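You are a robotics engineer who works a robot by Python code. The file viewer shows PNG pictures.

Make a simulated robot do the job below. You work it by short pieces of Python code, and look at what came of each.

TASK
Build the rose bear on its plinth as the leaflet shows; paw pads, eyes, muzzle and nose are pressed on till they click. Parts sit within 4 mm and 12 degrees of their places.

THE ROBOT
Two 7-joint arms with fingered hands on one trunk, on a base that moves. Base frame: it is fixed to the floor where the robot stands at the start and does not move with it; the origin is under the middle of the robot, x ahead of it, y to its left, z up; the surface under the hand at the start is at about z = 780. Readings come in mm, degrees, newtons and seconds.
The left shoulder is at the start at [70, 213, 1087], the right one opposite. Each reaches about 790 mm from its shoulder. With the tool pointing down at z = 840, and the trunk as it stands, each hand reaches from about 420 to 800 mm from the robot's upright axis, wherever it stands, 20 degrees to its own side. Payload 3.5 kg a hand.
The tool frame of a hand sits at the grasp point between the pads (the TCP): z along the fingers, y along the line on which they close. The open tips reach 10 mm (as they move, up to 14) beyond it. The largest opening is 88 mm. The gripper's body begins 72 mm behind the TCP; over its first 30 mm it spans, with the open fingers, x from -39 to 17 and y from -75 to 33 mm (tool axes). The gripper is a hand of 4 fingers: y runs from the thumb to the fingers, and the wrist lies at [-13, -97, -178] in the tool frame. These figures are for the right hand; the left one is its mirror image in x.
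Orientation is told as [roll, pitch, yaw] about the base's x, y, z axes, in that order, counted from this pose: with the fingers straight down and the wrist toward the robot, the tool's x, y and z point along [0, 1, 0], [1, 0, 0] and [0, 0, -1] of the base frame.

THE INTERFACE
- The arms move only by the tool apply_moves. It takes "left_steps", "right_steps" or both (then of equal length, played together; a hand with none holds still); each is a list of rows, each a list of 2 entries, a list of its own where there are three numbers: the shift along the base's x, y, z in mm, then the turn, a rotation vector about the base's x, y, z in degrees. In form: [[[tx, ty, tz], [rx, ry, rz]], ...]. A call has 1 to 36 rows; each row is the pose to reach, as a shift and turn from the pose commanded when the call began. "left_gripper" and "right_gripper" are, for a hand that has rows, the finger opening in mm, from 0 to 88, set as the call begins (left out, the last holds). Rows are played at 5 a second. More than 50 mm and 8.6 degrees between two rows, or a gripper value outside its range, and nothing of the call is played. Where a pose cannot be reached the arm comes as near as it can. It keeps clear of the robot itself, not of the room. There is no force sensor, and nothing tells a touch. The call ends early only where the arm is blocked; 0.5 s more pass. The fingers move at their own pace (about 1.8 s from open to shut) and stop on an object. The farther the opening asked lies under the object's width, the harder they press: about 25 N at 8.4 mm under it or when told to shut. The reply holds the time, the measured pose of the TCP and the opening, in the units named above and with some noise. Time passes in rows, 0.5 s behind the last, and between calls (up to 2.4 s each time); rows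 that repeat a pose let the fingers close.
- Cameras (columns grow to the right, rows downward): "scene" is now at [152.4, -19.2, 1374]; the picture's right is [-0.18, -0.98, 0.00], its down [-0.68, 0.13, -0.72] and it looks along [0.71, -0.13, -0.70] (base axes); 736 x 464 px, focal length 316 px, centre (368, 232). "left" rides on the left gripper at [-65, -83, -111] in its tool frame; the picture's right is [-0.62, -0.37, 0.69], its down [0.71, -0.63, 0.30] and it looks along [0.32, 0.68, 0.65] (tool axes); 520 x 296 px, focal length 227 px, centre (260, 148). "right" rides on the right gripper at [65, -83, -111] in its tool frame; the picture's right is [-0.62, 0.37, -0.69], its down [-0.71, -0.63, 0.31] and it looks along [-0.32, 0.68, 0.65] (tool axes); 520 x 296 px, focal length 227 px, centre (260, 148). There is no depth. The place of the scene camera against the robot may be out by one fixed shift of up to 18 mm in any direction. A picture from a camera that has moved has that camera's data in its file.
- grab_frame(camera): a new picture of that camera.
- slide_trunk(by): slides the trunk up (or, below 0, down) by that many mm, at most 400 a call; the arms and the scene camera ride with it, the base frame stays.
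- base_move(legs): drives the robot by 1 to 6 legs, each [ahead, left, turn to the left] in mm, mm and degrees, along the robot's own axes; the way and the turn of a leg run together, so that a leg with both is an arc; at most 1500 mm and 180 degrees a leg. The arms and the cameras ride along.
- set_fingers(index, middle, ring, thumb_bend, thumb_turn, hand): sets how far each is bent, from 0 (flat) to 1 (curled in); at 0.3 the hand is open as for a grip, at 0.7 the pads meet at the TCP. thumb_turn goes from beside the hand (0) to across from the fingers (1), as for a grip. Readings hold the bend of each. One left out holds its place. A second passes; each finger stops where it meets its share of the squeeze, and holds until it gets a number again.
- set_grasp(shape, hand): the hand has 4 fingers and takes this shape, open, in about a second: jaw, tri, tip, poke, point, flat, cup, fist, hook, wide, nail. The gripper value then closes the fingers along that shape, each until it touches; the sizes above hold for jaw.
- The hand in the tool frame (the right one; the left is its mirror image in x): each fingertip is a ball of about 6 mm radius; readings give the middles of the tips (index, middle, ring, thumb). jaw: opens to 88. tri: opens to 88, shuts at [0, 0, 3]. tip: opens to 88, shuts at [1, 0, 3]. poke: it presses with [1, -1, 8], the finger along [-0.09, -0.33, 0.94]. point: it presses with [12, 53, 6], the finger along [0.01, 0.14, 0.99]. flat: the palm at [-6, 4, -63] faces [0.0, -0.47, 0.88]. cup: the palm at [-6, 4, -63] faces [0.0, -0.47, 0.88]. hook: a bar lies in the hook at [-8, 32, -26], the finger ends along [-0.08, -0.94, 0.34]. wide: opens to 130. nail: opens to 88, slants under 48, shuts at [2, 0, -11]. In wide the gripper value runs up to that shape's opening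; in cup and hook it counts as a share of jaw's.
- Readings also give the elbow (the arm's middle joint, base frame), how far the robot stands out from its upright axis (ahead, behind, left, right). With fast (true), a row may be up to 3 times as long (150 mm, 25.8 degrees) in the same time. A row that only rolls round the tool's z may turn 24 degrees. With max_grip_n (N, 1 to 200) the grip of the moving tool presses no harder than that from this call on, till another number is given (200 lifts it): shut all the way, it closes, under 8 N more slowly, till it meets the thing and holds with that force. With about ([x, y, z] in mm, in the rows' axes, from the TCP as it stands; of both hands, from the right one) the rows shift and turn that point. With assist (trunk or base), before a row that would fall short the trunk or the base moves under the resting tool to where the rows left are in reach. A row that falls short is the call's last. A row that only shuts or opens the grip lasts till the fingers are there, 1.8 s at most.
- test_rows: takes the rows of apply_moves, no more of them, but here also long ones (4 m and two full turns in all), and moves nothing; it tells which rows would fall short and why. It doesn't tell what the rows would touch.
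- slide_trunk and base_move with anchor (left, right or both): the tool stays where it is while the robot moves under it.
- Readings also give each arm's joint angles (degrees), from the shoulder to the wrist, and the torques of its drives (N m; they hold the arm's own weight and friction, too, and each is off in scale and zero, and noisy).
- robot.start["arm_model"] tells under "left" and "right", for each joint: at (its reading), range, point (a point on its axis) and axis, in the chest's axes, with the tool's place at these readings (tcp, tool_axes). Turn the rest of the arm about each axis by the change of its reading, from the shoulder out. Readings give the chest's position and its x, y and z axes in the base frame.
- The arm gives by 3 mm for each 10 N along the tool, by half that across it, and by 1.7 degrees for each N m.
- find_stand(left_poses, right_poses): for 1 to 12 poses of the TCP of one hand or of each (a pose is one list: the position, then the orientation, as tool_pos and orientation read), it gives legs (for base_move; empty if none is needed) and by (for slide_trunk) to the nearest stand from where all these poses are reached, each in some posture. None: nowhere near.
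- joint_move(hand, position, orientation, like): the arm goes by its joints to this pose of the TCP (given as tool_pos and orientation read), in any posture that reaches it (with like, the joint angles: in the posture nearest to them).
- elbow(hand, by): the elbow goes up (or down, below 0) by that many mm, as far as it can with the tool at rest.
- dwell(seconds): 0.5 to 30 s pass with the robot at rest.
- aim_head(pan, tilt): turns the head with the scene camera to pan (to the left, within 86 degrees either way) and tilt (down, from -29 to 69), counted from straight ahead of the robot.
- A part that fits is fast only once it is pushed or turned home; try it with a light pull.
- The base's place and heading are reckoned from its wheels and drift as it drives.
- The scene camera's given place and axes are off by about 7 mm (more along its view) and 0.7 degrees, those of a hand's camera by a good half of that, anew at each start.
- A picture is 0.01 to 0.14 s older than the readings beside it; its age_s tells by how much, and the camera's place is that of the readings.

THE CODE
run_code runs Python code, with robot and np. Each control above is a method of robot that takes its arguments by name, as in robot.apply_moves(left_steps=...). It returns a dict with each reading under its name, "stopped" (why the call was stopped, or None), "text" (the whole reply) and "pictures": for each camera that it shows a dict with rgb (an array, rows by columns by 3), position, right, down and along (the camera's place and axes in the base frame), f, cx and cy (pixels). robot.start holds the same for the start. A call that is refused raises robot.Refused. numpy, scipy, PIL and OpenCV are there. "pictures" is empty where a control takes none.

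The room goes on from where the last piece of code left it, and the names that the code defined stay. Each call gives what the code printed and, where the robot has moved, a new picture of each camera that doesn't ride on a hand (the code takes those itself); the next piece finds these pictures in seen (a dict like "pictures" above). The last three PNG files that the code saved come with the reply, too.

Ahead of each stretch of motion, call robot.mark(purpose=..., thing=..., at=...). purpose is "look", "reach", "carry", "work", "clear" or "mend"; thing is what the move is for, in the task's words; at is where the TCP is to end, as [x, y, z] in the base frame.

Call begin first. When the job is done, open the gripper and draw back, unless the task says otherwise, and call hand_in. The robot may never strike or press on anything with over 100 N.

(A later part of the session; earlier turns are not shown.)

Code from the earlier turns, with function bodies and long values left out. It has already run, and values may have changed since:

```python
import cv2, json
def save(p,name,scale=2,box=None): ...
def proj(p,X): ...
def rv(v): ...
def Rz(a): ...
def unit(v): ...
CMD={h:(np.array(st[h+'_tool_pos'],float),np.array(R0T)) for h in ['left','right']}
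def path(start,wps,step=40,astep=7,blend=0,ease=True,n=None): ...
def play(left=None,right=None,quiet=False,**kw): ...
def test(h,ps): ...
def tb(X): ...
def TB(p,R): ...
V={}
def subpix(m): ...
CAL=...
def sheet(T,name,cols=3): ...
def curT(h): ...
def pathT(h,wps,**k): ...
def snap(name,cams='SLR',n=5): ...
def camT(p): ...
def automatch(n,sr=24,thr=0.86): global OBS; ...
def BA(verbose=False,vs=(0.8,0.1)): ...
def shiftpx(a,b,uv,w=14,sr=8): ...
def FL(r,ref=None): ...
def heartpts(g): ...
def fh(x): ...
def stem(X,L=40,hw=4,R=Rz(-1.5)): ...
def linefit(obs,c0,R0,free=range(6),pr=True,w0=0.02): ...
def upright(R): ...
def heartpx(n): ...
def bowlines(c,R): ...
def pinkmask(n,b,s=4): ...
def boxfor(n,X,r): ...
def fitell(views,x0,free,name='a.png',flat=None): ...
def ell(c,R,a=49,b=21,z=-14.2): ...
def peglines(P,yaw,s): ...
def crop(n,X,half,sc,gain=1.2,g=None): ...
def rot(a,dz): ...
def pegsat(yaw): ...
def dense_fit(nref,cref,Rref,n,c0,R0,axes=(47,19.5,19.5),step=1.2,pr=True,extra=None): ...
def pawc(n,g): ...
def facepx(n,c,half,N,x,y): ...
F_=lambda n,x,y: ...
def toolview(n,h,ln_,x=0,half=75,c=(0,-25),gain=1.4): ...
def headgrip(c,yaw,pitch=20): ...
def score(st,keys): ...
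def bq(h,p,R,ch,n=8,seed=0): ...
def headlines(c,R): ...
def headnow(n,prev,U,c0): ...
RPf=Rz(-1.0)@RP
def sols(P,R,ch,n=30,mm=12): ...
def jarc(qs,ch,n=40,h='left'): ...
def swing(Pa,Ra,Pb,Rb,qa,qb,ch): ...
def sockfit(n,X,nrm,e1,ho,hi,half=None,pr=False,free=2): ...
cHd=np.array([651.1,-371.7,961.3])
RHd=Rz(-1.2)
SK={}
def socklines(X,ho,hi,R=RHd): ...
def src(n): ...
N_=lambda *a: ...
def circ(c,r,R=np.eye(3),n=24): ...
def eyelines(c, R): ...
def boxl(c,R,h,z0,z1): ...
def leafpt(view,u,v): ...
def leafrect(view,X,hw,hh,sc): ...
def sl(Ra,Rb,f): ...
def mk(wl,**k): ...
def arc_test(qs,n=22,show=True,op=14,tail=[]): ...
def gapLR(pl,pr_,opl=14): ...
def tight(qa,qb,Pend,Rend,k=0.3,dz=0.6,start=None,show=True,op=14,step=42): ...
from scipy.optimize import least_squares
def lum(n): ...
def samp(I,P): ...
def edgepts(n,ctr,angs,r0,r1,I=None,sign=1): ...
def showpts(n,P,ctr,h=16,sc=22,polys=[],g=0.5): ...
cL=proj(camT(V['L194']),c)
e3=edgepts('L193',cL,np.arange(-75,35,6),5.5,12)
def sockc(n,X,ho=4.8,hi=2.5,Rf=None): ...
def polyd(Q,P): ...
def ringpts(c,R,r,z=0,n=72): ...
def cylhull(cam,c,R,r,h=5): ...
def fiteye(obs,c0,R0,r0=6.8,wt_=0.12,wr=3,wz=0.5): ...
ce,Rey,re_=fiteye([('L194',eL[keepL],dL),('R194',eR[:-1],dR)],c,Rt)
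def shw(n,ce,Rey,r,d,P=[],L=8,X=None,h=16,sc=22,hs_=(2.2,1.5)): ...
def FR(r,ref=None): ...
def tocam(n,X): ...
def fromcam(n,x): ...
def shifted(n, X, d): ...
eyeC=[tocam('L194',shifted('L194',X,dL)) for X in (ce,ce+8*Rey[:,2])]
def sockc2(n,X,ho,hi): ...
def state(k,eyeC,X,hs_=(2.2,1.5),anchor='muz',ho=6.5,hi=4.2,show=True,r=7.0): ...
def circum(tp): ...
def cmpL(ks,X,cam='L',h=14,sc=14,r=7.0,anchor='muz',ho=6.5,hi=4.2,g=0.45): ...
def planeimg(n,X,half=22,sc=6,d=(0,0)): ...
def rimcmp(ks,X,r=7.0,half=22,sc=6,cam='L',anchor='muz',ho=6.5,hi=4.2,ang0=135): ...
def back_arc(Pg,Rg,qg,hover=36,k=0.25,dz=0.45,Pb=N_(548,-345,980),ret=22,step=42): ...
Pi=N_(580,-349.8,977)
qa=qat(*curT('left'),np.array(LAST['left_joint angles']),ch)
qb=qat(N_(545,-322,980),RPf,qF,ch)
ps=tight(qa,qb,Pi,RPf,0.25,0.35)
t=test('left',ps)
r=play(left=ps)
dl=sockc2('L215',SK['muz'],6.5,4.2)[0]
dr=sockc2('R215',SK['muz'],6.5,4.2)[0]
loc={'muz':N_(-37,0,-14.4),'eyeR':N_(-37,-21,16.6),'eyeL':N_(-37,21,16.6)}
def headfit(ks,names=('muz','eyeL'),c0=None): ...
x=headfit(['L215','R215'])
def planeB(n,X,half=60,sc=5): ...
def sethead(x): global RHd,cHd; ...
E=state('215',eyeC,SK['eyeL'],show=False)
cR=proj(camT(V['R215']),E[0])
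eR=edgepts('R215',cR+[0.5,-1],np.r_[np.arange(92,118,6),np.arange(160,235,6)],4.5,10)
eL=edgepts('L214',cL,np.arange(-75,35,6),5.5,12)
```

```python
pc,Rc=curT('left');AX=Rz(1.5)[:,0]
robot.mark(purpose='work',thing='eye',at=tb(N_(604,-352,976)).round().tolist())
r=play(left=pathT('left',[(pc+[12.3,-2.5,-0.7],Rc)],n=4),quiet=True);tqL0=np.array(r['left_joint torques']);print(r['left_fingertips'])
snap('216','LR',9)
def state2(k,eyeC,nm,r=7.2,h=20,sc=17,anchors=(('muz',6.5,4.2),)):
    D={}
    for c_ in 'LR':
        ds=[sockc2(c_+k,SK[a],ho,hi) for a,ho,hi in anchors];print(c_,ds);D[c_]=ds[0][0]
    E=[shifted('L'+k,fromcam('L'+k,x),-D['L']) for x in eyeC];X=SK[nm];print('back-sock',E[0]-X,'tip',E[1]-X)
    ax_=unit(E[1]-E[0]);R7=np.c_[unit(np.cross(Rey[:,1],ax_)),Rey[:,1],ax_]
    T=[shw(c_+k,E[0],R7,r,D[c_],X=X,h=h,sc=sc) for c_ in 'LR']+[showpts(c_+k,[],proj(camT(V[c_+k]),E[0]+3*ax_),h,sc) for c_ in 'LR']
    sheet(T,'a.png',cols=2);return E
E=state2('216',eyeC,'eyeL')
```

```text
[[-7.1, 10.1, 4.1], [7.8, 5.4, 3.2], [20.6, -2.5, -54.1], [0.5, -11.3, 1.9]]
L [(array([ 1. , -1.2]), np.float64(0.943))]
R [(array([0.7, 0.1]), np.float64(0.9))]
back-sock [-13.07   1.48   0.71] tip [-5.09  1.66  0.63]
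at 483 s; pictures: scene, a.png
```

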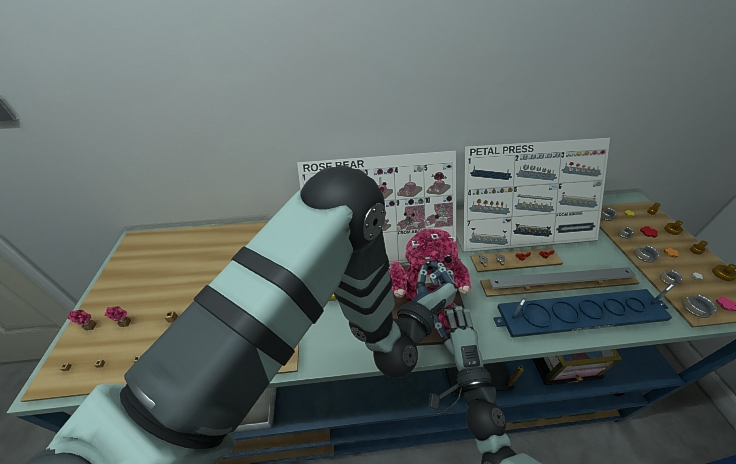

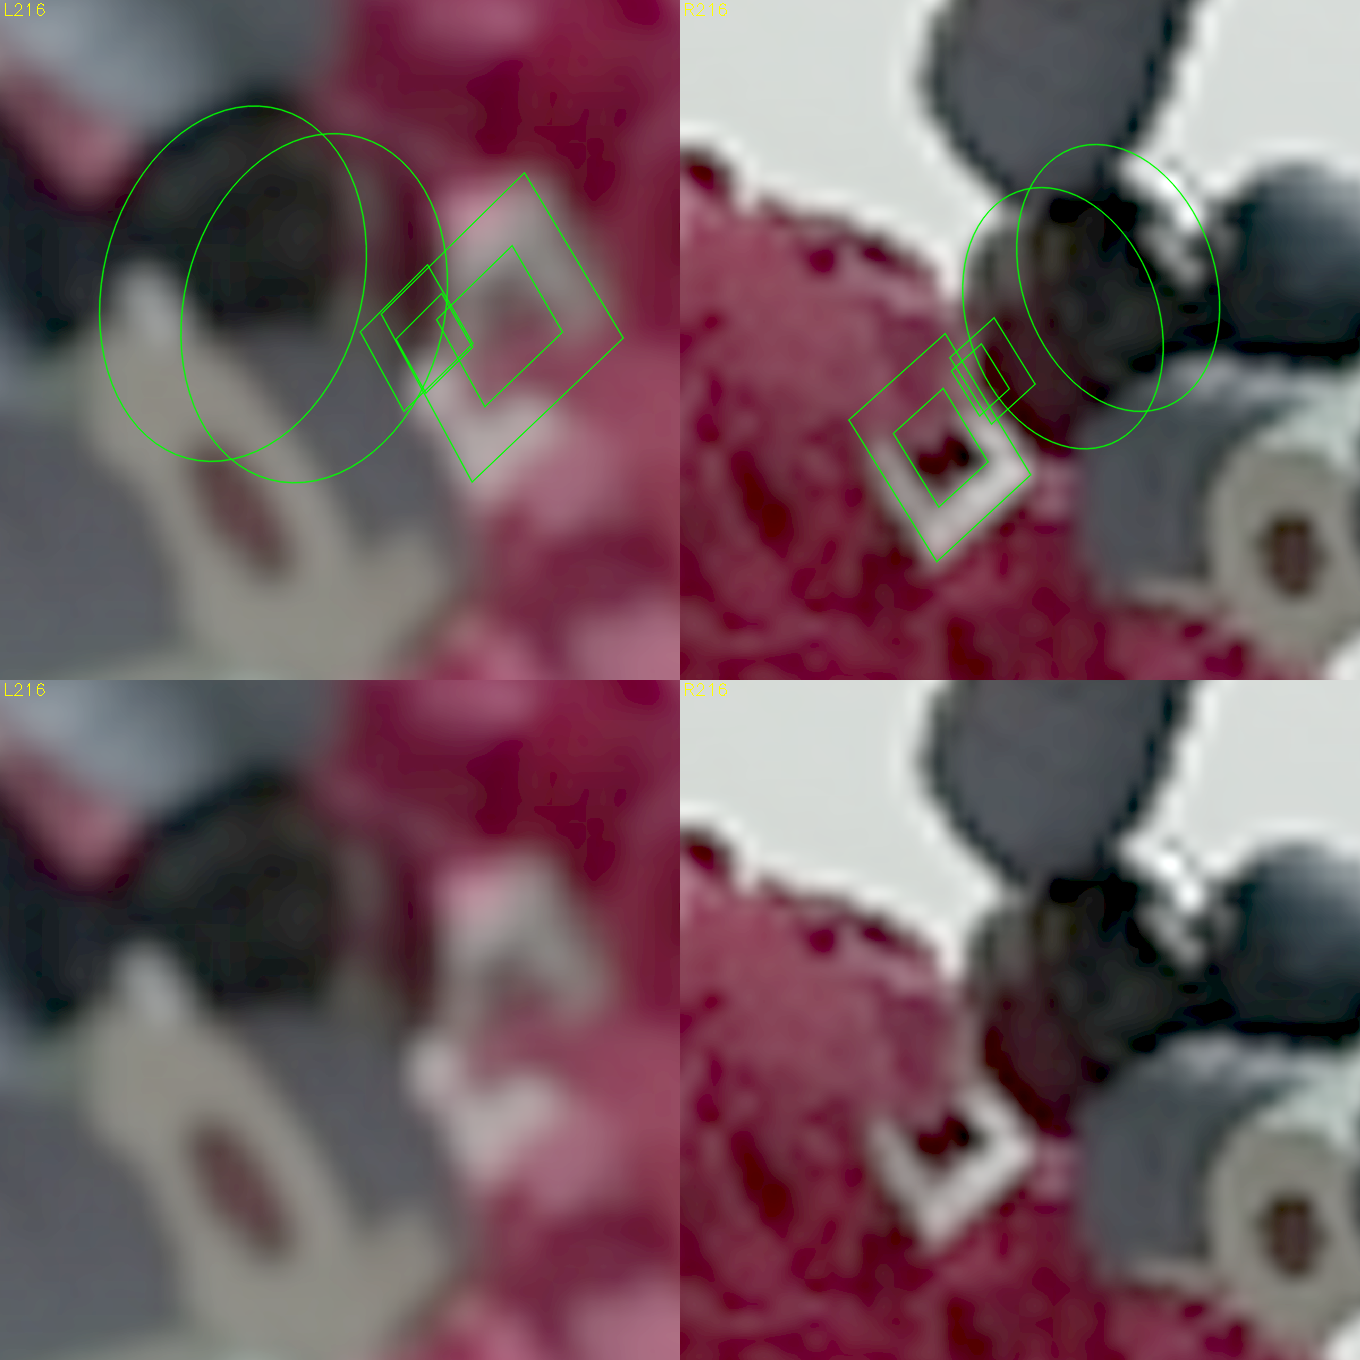

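```python
pc,Rc=curT('left');P1_=pc+[0,-1.65,-0.55]
ps=pathT('left',[(P1_+1.5*AX,Rc)],n=2)+[TB(*q) for q in path((P1_+1.5*AX,Rc),[(P1_+11.3*AX,Rc)],n=5)]
r=play(left=ps,quiet=True);FL(r);print(r['left_fingertips'])
snap('217','LR',7)
E=state2('217',eyeC,'eyeL')
```

```text
F [ 4.9 -3.  -1.5]
[[-6.9, 8.4, 3.3], [7.8, 5.4, 3.2], [20.6, -2.5, -54.1], [0.5, -11.3, 1.9]]
L [(array([ 2. , -2.6]), np.float64(0.908))]
R [(array([-1. , -2.3]), np.float64(0.848))]
back-sock [-6.19 -0.62 -0.49] tip [ 1.79 -0.43 -0.54]
at 485 s; pictures: scene, a.png
```

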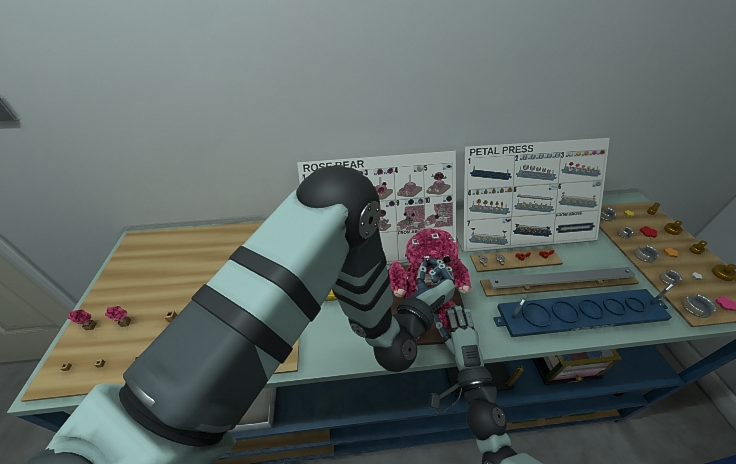

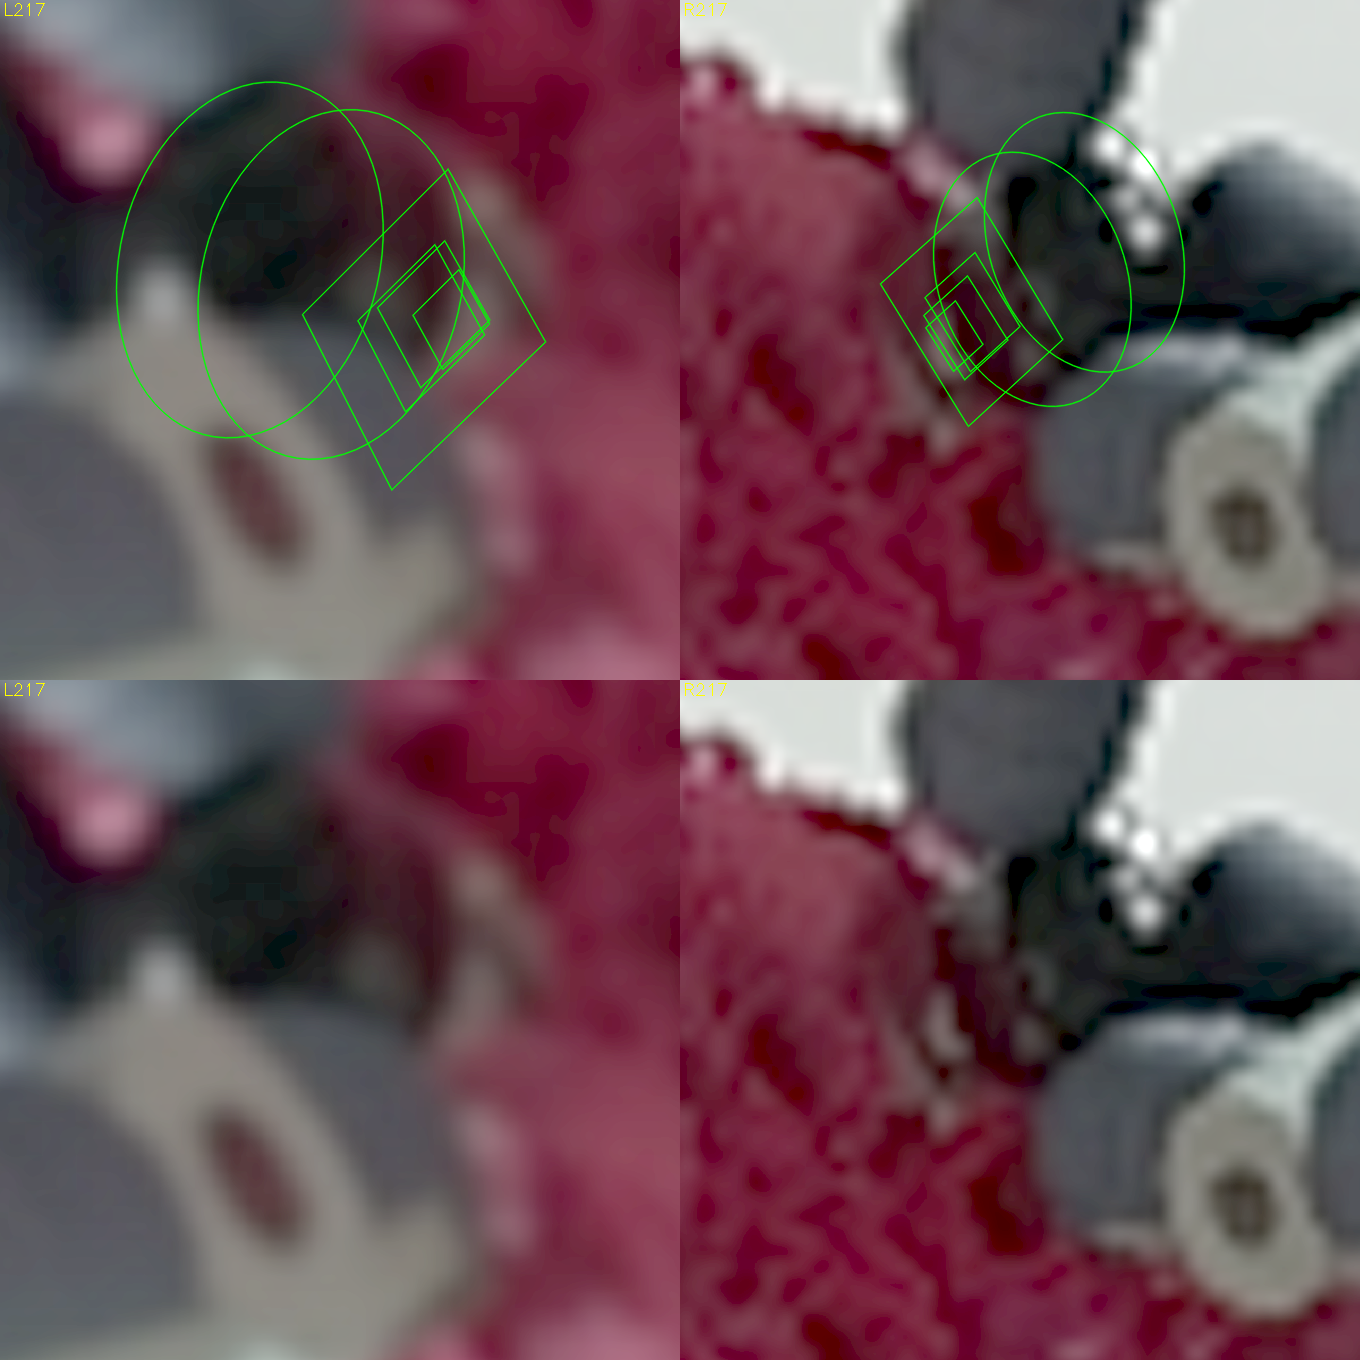

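```python
snap('218','LR',15)
def warpto(a,b,X,d=(0,0)):
    """picture a as seen from view b, by the face plane through X"""
    ca,cb=camT(V[a]),camT(V[b]);P=np.array([X+RHd@N_(0,i,j) for i,j in((30,30),(-30,30),(-30,-30),(30,-30))])
    H=cv2.getPerspectiveTransform((proj(ca,P)-0.5).astype(np.float32),(proj(cb,P)-0.5+d).astype(np.float32))
    return cv2.warpPerspective(V[a]['rgb'].astype(np.float32),H,V[a]['rgb'].shape[1::-1],flags=cv2.INTER_CUBIC)
def texshift(a,b,X,w=7,sr=6):
    A=warpto(a,b,X);B=V[b]['rgb'].astype(np.float32);u,v=proj(camT(V[b]),X).astype(int)
    f=lambda I:np.log(I+10)
    d,mx=subpix(cv2.matchTemplate(f(B)[v-w-sr:v+w+sr+1,u-w-sr:u+w+sr+1],f(A)[v-w:v+w+1,u-w:u+w+1],cv2.TM_CCOEFF_NORMED));return (None if d is None else (d-sr).round(2)),round(mx,2)
for c_ in 'LR':
    for nm,l in [('muz',(-37,0,-14.4)),('eyeR',(-41,-21,16.6)),('belowL',(-36,22,0)),('belowL2',(-33,30,5)),('belowR',(-36,-21,-2)),('mid',(-38,5,2))]:
        print(c_,nm,texshift(c_+'215',c_+'218',cHd+RHd@N_(*l)))
T=[showpts(n,[],proj(camT(V[n]),SK['eyeL']),13,26,g=0.6) for n in('L218','R218','L198','R198')];sheet(T,'a.png',cols=2)
```

```text
code349:9: RuntimeWarning: invalid value encountered in log
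  f=lambda I:np.log(I+10)
L muz (array([ 1.87, -2.33], dtype=float32), 0.94)
L eyeR (None, 0)
L belowL (array([ 1.84, -0.31], dtype=float32), 0.32)
L belowL2 (array([ 3.24, -0.11], dtype=float32), 0.78)
L belowR (array([-0.08, -2.78], dtype=float32), 0.84)
L mid (array([ 1.65, -1.79], dtype=float32), 0.65)
R muz (array([-1.02, -2.24], dtype=float32), 0.92)
R eyeR (array([-0.15, -2.51], dtype=float32), 0.9)
R belowL (array([-1.76, -1.63], dtype=float32), 0.66)
R belowL2 (array([-1.9 , -1.66], dtype=float32), 0.81)
R belowR (array([-0.09, -2.43], dtype=float32), 0.48)
R mid (array([-1.49, -1.97], dtype=float32), 0.61)
at 485 s; pictures: a.png
```

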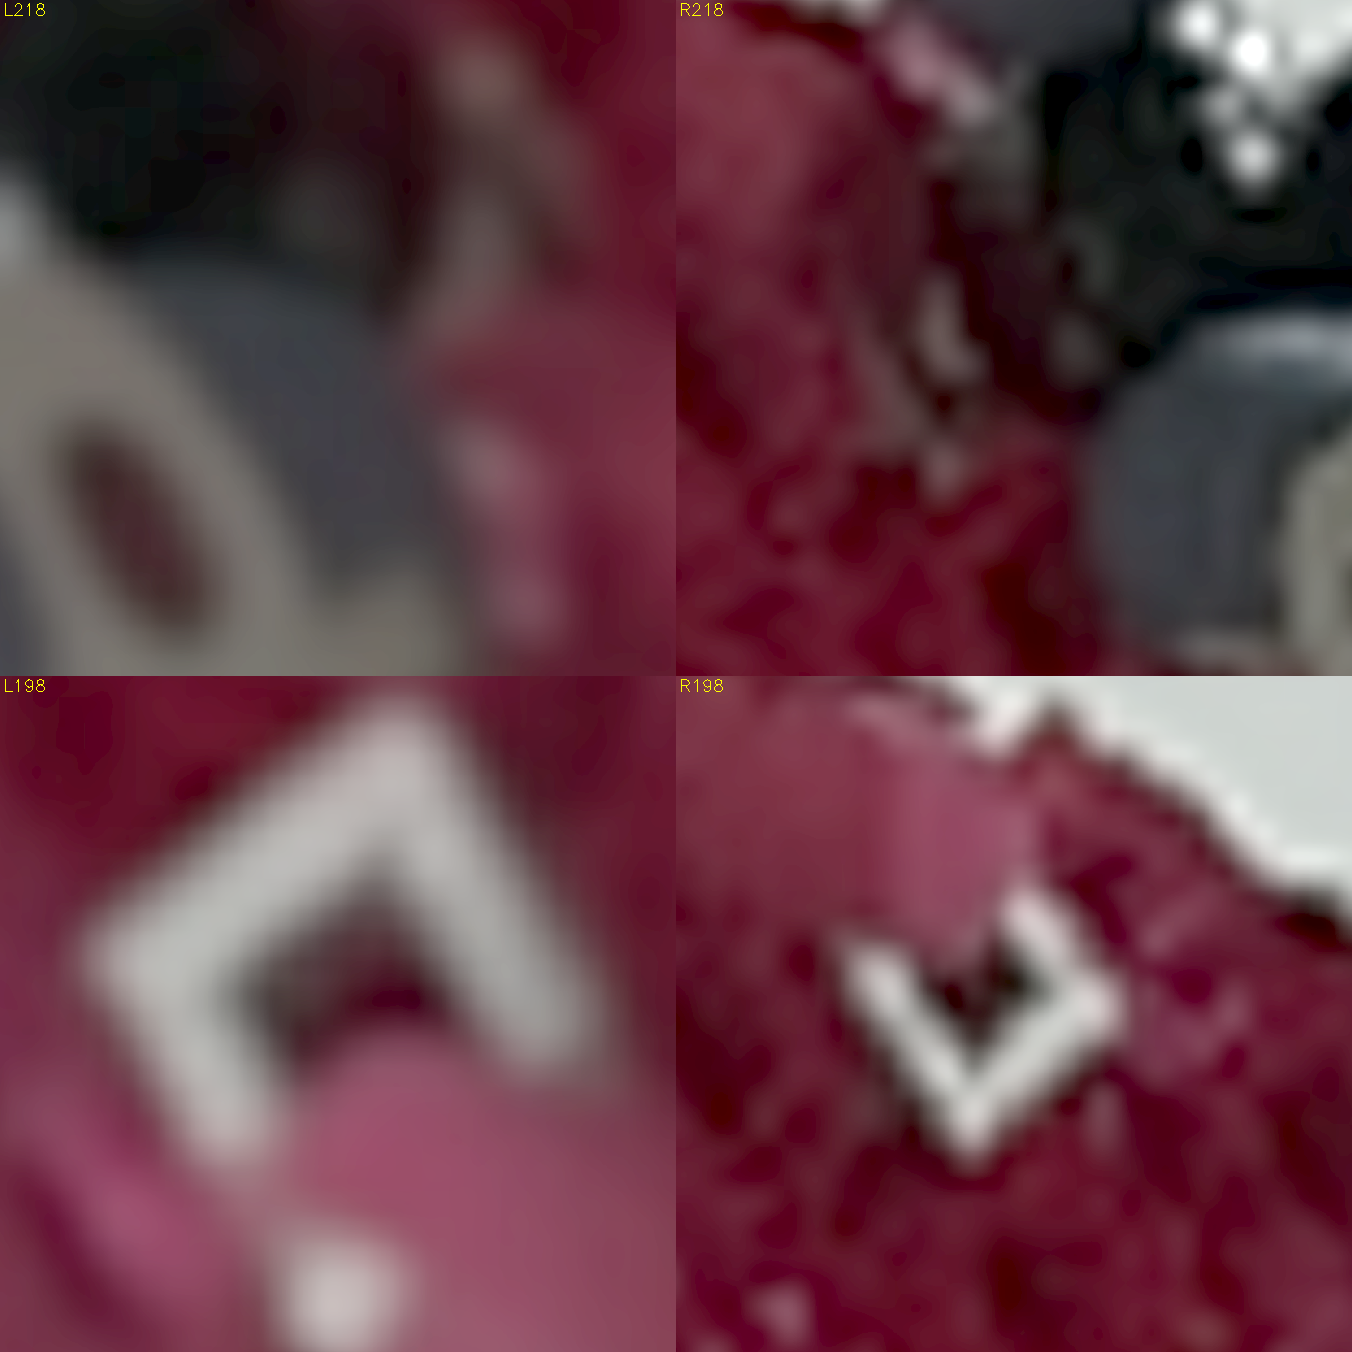

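```python
pc,Rc=curT('left');P2_=pc+[0,2.0,0.4]
tw=lambda a:rv(np.array(AX)*a)@Rc
ps=[TB(pc+[0,1.2,0.3],Rc),TB(P2_,tw(3)),TB(P2_,tw(6)),TB(P2_,tw(0)),TB(P2_,tw(-6)),TB(P2_,tw(-3)),TB(P2_,Rc)]
r=play(left=ps,quiet=True);FL(r);print(r['left_fingertips'])
snap('219','LR',9)
x=N_(0.7,-0.3,-0.64,-1.6);sethead(x);AX=Rz(-1)[:,0]
E=state2('219',eyeC,'eyeL')
```

```text
F [ 1.7 -1.6 -3.3]
[[-6.7, 9.7, 4.1], [7.8, 5.4, 3.2], [20.6, -2.5, -54.1], [0.3, -11.6, 3.4]]
L [(array([ 0.7, -1.3]), np.float64(0.929))]
R [(array([1.1, 0.1]), np.float64(0.86))]
back-sock [-2.67 -0.87  0.3 ] tip [ 5.32 -0.64  0.24]
at 487 s; pictures: scene, a.png
```

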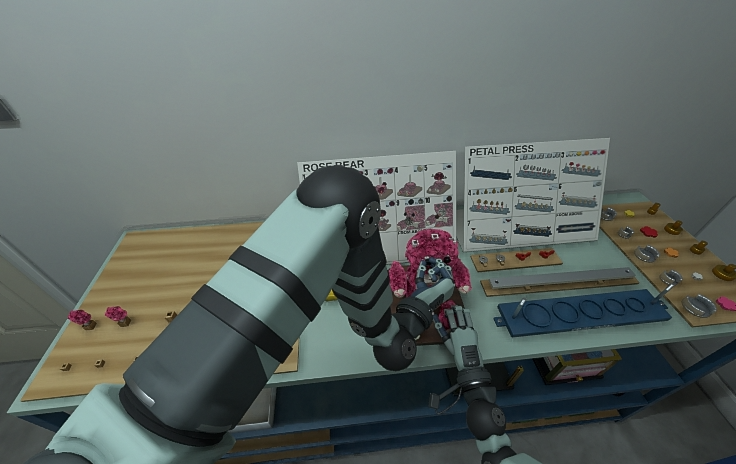

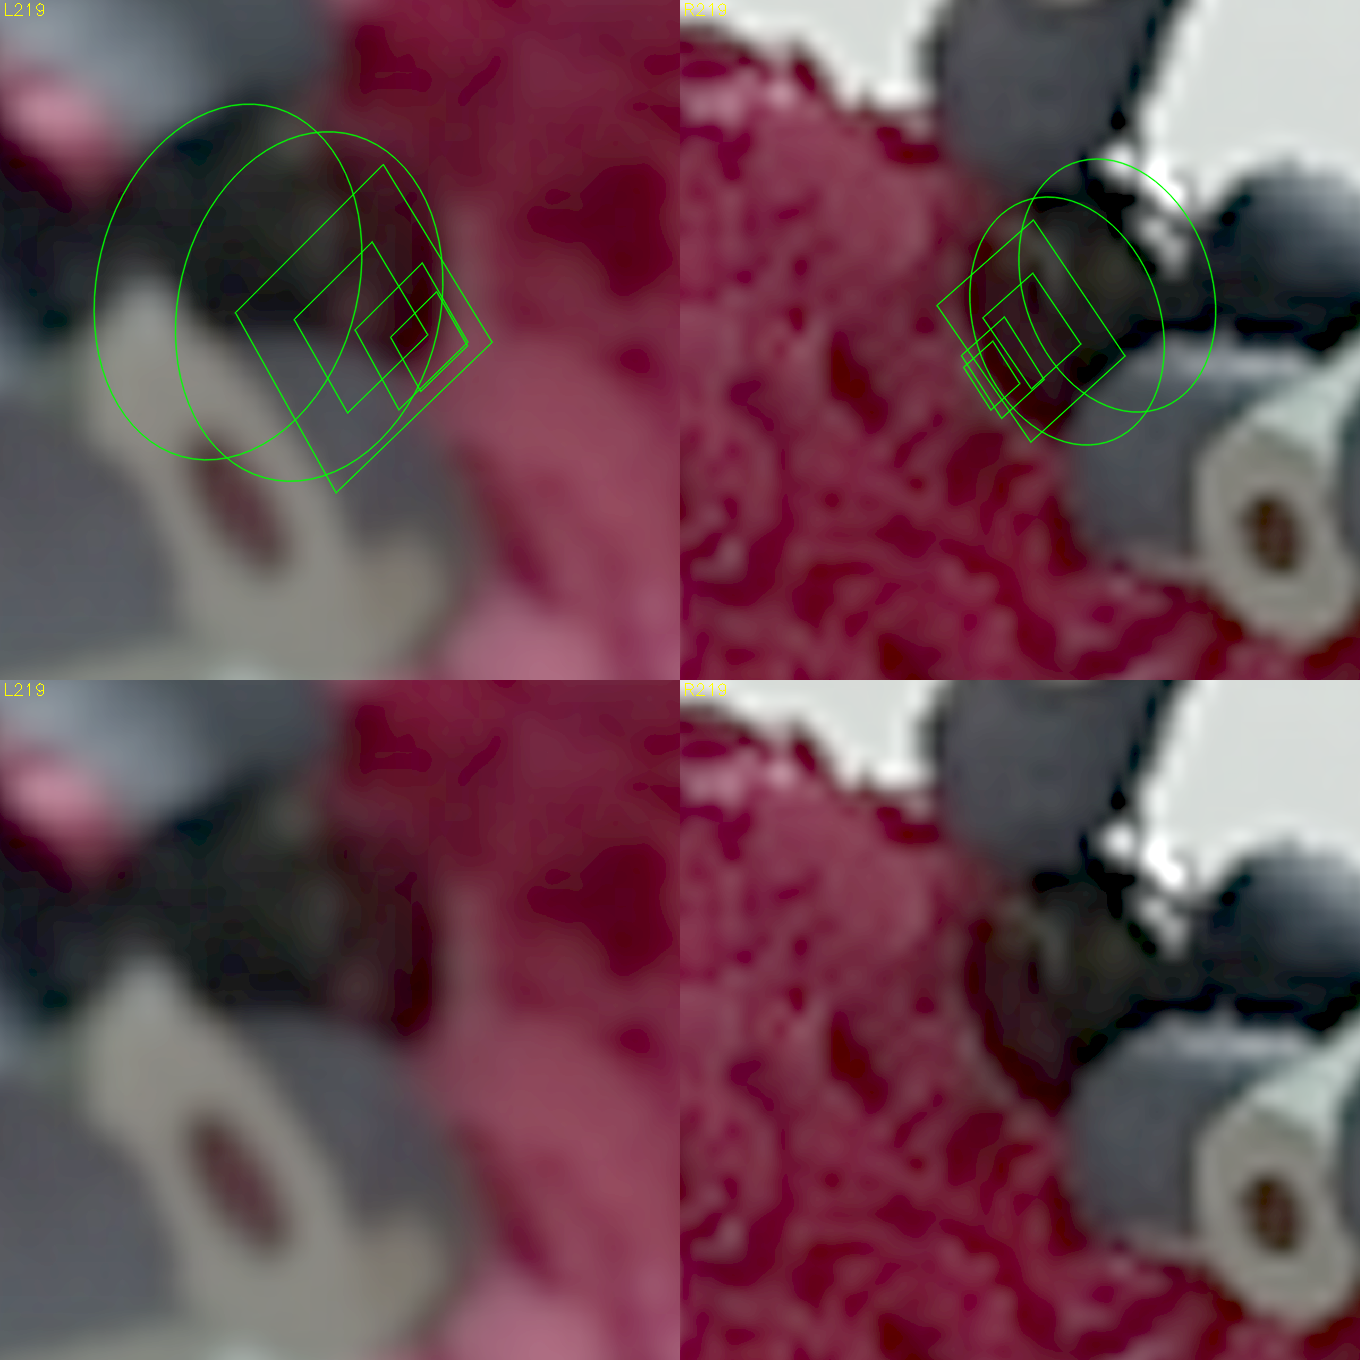

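```python
pc,Rc=curT('left');P0_=pc+2.7*AX   # commanded place at which the gripped eye would be flush
r=play(left=[CMD['left']]+pathT('left',[(P0_-12.5*AX+[0,0.5,-0.6],Rc)],n=3),quiet=True,left_gripper=19);tqL0=np.array(r['left_joint torques'])
snap('220','LR',7)
sheet(cmpL(['220'],SK['eyeL'],h=18,sc=19)+cmpL(['220'],SK['eyeL'],'R',h=18,sc=19),'a.png',cols=2)
E=state('220',eyeC,SK['eyeL'],show=False)
```

```text
anchor [-0.2 -2.9] 0.934 [0. 0.] 0.884
back-sock [-13.     0.05  -0.75] tip [-5.    0.29 -0.83]
at 489 s; pictures: scene, a.png
```

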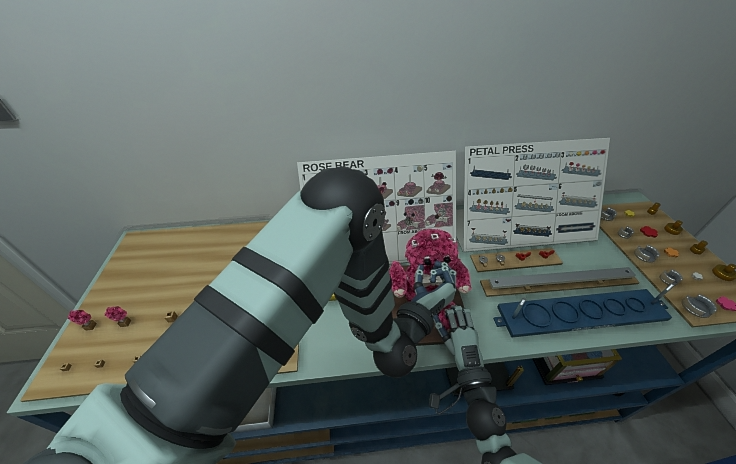

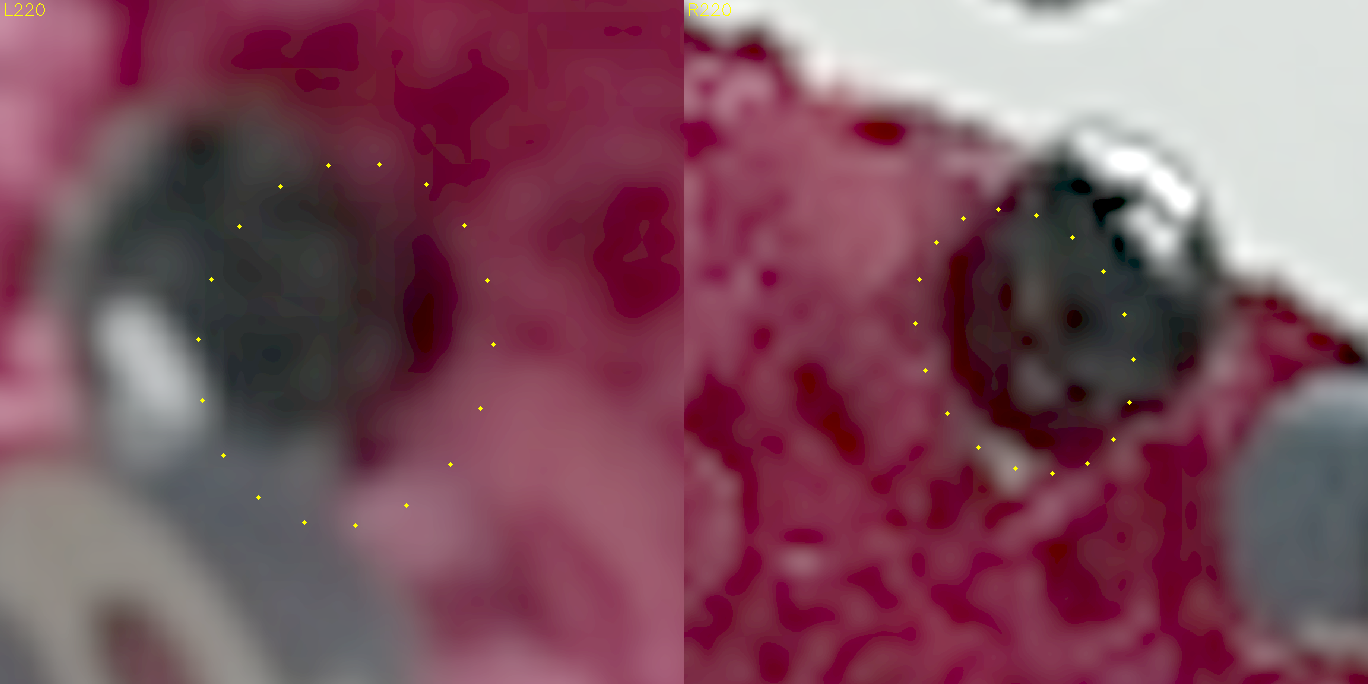

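```python
pc,Rc=curT('left');Pr=pc.copy()
ps=[TB(pc+a*AX,Rc) for a in (0.3,0.6,1.0,1.6,3.5,6.5,9.5,12.5,15,17,18.3)]
r=play(left=ps,quiet=True,left_gripper=0,max_grip_n=16);FL(r);FR(r);print(r['left_fingertips'],r['time_s'])
snap('221','LR',7)
E=state('221',eyeC,SK['eyeL'],show=False)
sheet(cmpL(['221'],SK['eyeL'],h=18,sc=19)+cmpL(['221'],SK['eyeL'],'R',h=18,sc=19),'a.png',cols=2)
```

```text
F [ 9.7 -0.5  3.5]
   FR [ -1.9  -2.4 -23.8] [-0.53 -0.34  0.59 -0.4  -0.33 -0.11 -0.29]
[[-7.4, -2.5, 1.2], [7.6, -8.1, -2.9], [20.5, -4.3, -54.8], [0.2, 4.8, -1.7]] 492.8
anchor [1.6 0.5] 0.909 [-0.4 -2.9] 0.829
back-sock [-1.96 -3.62 -3.67] tip [ 6.   -3.49 -3.82]
at 493 s; pictures: scene, a.png
```

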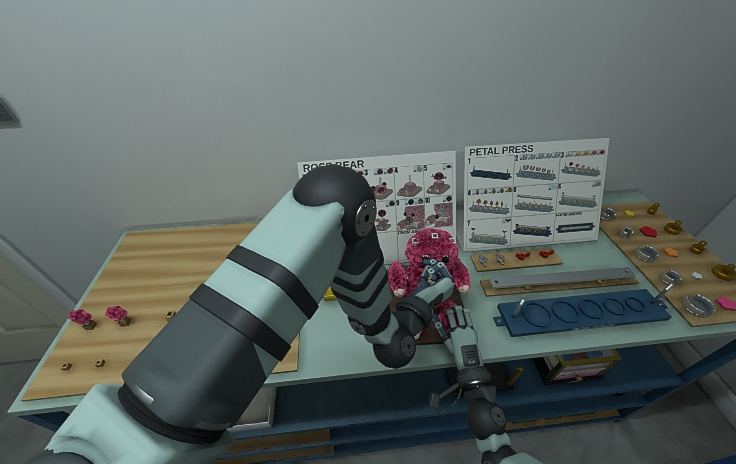

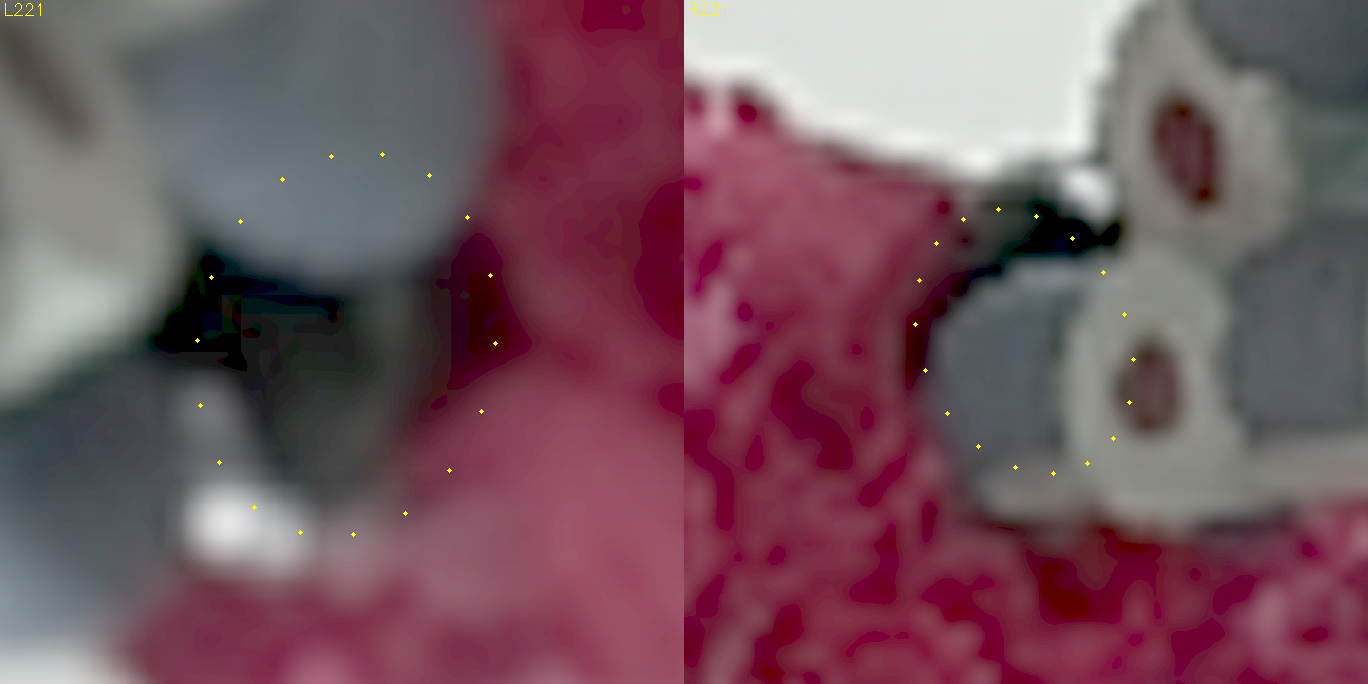

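```python
pc,Rc=curT('left')
r=play(left=pathT('left',[(pc+4.8*AX+[0,1.0,-0.5],Rc)],n=3),quiet=True);FL(r);FR(r);print(r['left_fingertips'],r['time_s'])
snap('222','LR',7)
E=state('222',eyeC,SK['eyeL'],show=False)
sheet(cmpL(['222'],SK['eyeL'],h=18,sc=19)+cmpL(['222'],SK['eyeL'],'R',h=18,sc=19),'a.png',cols=2)
```

```text
F [14.6  0.5  7.3]
   FR [ -4.1  -3.5 -22.8] [-0.57 -0.38  0.59 -0.53 -0.39 -0.21 -0.24]
[[-3.9, -2.3, 1.6], [8.4, -9.7, -4.0], [20.5, -4.3, -54.8], [1.8, 5.6, -2.3]] 494.0
anchor [2.6 2.8] 0.911 [-1.3 -3.4] 0.875
back-sock [-0.7  -4.64 -6.12] tip [ 7.22 -4.56 -6.35]
at 494 s; pictures: scene, a.png
```

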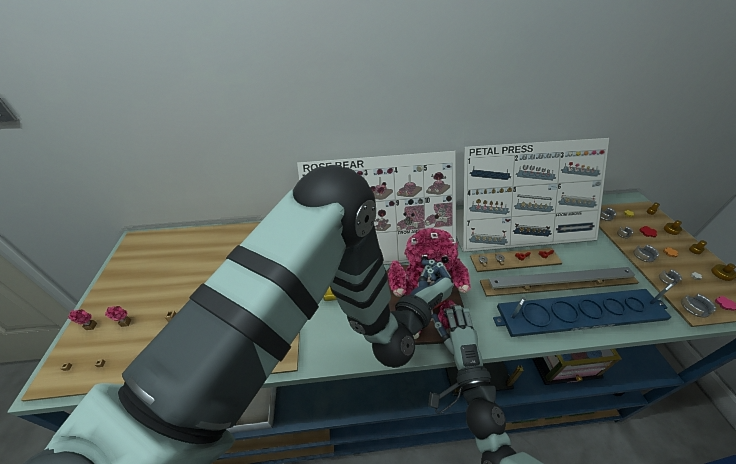

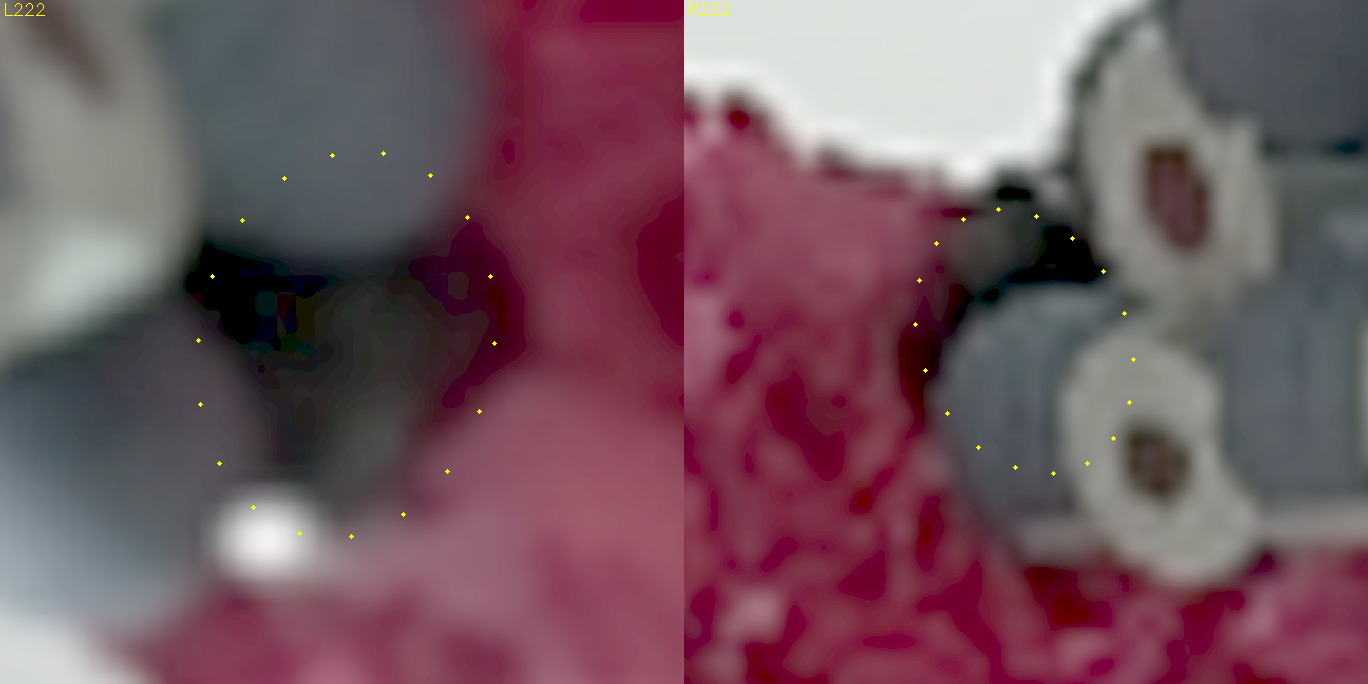

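```python
r=play(left=pathT('left',[(Pr+5*AX+[0,1.5,0.5],Rc)],n=4),quiet=True);FL(r);print(r['left_fingertips'])
r=play(left=pathT('left',[(Pr+5.5*AX+[0,1.5,0.5],Rc)],n=3),quiet=True,left_gripper=17);print(r['left_fingertips'],r['time_s'])
snap('223','SLR',9)
for n in ['S223','R223','L223']: automatch(n)
BA()
E=state('223',eyeC,SK['eyeL'],show=False)
sheet(cmpL(['223'],SK['eyeL'],h=18,sc=19)+cmpL(['223'],SK['eyeL'],'R',h=18,sc=19),'a.png',cols=2)
for c_ in 'LR':
    for nm,l in [('muz',(-37,0,-14.4)),('eyeR',(-41,-21,16.6)),('belowL2',(-33,30,5)),('belowR',(-36,-21,-2))]:
        print(c_,nm,texshift(c_+'220',c_+'223',cHd+RHd@N_(*l)))
save(V['R223'],'b.png',scale=2)
```

```text
F [-1.1  0.3  1.5]
[[-6.7, -2.2, 1.7], [8.5, -5.9, -2.1], [21.2, -5.1, -53.7], [-0.2, 7.5, -2.2]]
[[-6.6, 15.3, 3.1], [6.8, 13.9, 3.2], [21.4, -5.9, -45.8], [-0.4, -15.1, 2.6]] 497.8
S223 101 99 shift px [ 0.26 -0.25]
R223 17 15 shift px [ 0.56 -1.19]
L223 43 36 shift px [-0.07 -1.61]
anchor [2.6 2.3] 0.891 [-2.4 -1.9] 0.927
back-sock [-9.22 -1.48 -0.84] tip [-1.28 -1.35 -0.97]
L muz (array([2.75, 5.22], dtype=float32), 0.95)
L eyeR (array([4.94, 4.07], dtype=float32), 0.95)
L belowL2 (None, 0)
L belowR (array([0.41, 3.82], dtype=float32), 0.81)
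R muz (array([-2.16, -1.78], dtype=float32), 0.93)
R eyeR (array([-0.91, -2.81], dtype=float32), 0.96)
R belowL2 (array([-3.69, -0.9 ], dtype=float32), 0.78)
R belowR (array([-0.85, -2.14], dtype=float32), 0.45)
at 498 s; pictures: scene, a.png, b.png
```

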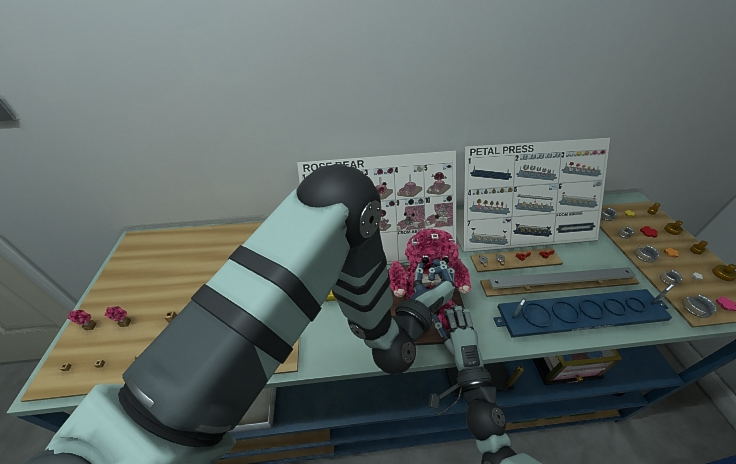

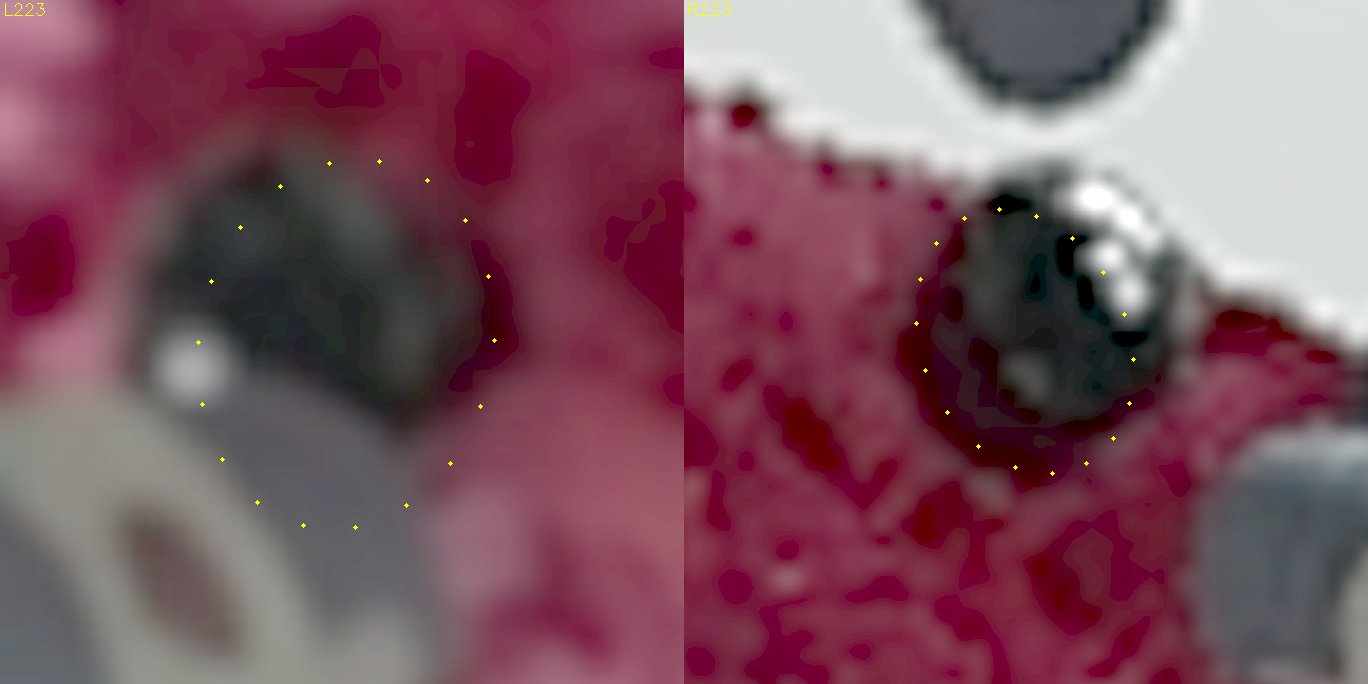

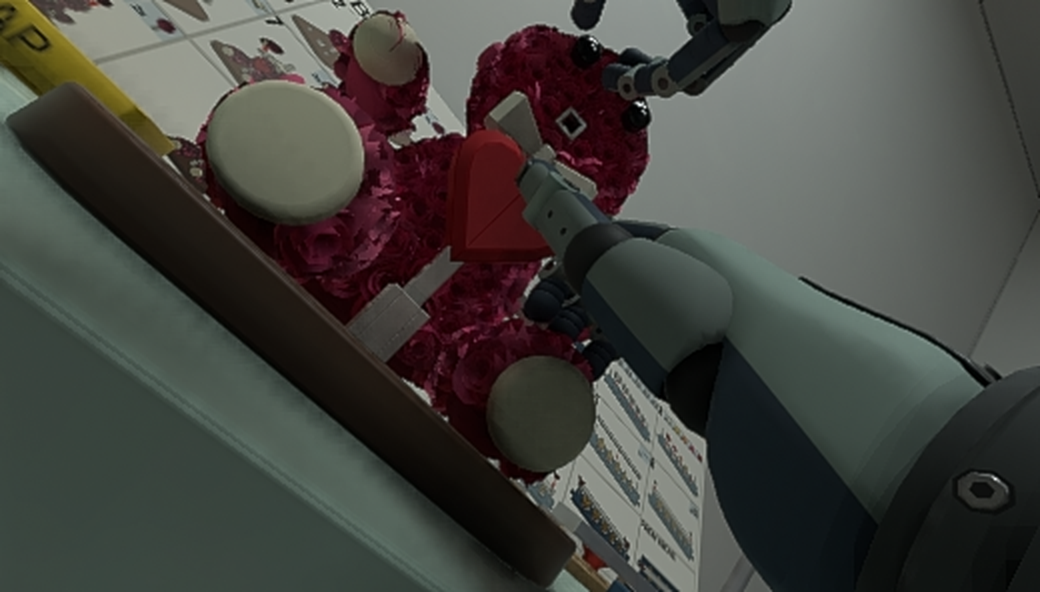

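```python
PTS={'muz':(-37,0,-14.4),'eyeR':(-41,-21,16.6),'bL':(-34,27,0),'bL2':(-31,33,-8),'bR':(-35,-24,-3),'bR2':(-30,-32,-8),'mid':(-38,3,3),'top':(-30,0,30)}
def headtrack(ref,k,xref,cams='LR',pr=True,skip=()):
    """head pose in pictures k from texture shifts against pictures ref (where the pose was xref)"""
    global RHd
    Rr=Rz(xref[3]);cr=N_(651.1,-371.7,960.5)+xref[:3];obs=[]
    for c_ in cams:
        for nm,l in PTS.items():
            if nm in skip: continue
            X=cr+Rr@N_(*l)
            try: d,s=texshift(c_+ref,c_+k,X,6,9)
            except Exception: continue
            if d is not None and s>0.72: obs.append((c_,nm,proj(camT(V[c_+k]),X)+d,s))
    def res(x):
        R=Rz(x[3]);c=N_(651.1,-371.7,960.5)+x[:3]
        return np.r_[np.concatenate([(proj(camT(V[c_+k]),c+R@N_(*PTS[nm]))+x[4+2*cams.index(c_):6+2*cams.index(c_)]-uv)/0.4 for c_,nm,uv,s in obs]),(x[:3]-xref[:3])/[1,1,0.5],x[4:]/1.0]
    s=least_squares(res,np.r_[xref,np.zeros(2*len(cams))],loss='soft_l1');print('head',s.x.round(2),'sd yaw',np.sqrt(np.diag(np.linalg.inv(s.jac.T@s.jac)))[3].round(2),[(a,b) for a,b,_,_ in obs],s.fun.round(1));return s.x
def texshift(a,b,X,w=7,sr=6):
    A=np.clip(warpto(a,b,X),0,255);B=V[b]['rgb'].astype(np.float32);u,v=proj(camT(V[b]),X).astype(int)
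    f=lambda I:np.log(I+10)
    d,mx=subpix(cv2.matchTemplate(f(B)[v-w-sr:v+w+sr+1,u-w-sr:u+w+sr+1],f(A)[v-w:v+w+1,u-w:u+w+1],cv2.TM_CCOEFF_NORMED));return (None if d is None else (d-sr).round(2)),round(mx,2)
x215=N_(0.7,-0.28,-0.64,2.43)
x=headtrack('215','220',x215);x=headtrack('215','223',x215)
x=headtrack('194','215',N_(0.16,-0.3,-0.45,-0.9),skip=('eyeR',));x=headtrack('194','223',N_(0.16,-0.3,-0.45,-0.9),skip=('eyeR',))
def topview(n,z,half=60,sc=6):
    return planeB(n,N_(651,-372,z),half,sc)
sheet([topview(n,1003) for n in ['S189','S212','S223']],'a.png',cols=3)
```

```text
head [ 0.65 -0.05 -0.78  0.1  -0.04 -1.56 -0.59 -0.75] sd yaw 0.52 [('L', 'muz'), ('L', 'bR'), ('L', 'bR2'), ('L', 'mid'), ('R', 'muz'), ('R', 'eyeR'), ('R', 'bL'), ('R', 'bL2'), ('R', 'bR2')] [-0.7 -0.5 -0.2  0.3  0.4  0.4  0.5  0.2 -0.   0.  -0.1 -0.4  0.1 -0.1 -0.3  0.1  0.7  0.7 -0.   0.2 -0.3 -0.  -1.6 -0.6 -0.7]
head [ 1.22  0.32 -0.68 -4.63  0.12  0.08 -0.84 -0.16] sd yaw 0.61 [('L', 'muz'), ('L', 'bR'), ('L', 'bR2'), ('L', 'mid'), ('R', 'muz'), ('R', 'eyeR'), ('R', 'bL'), ('R', 'bL2'), ('R', 'bR2')] [-0.6 -1.1 -0.7  0.4  0.1 -0.1  2.5  0.4 -0.8 -0.7 -1.3 -0.2  0.5 -0.2  0.4  0.1  1.6  2.5  0.5  0.6 -0.1  0.1  0.1 -0.8 -0.2]
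head [ 0.16 -0.89 -0.52  0.07  0.2  -0.22  0.7   0.81] sd yaw 0.81 [('L', 'muz'), ('L', 'bR2'), ('L', 'mid'), ('R', 'muz'), ('R', 'bL'), ('R', 'bL2'), ('R', 'mid'), ('R', 'top')] [ 0.5  0.1  0.3  1.8 -1.4 -1.7  0.8 -0.2 -0.6  0.3 -0.7  0.   0.5 -1.  -0.2  0.4 -0.  -0.6 -0.1  0.2 -0.2  0.7  0.8]
head [ 0.72 -0.93 -0.6  -7.8   0.35 -0.63 -0.05  0.3 ] sd yaw 1.0 [('L', 'muz'), ('L', 'bR2'), ('L', 'top'), ('R', 'muz'), ('R', 'bL')] [ 0.  -2.   0.5  0.2 -0.8  2.   0.1 -1.2 -0.1  0.8  0.6 -0.6 -0.3  0.4 -0.6 -0.   0.3]
at 498 s; pictures: none, as the robot has not moved
```

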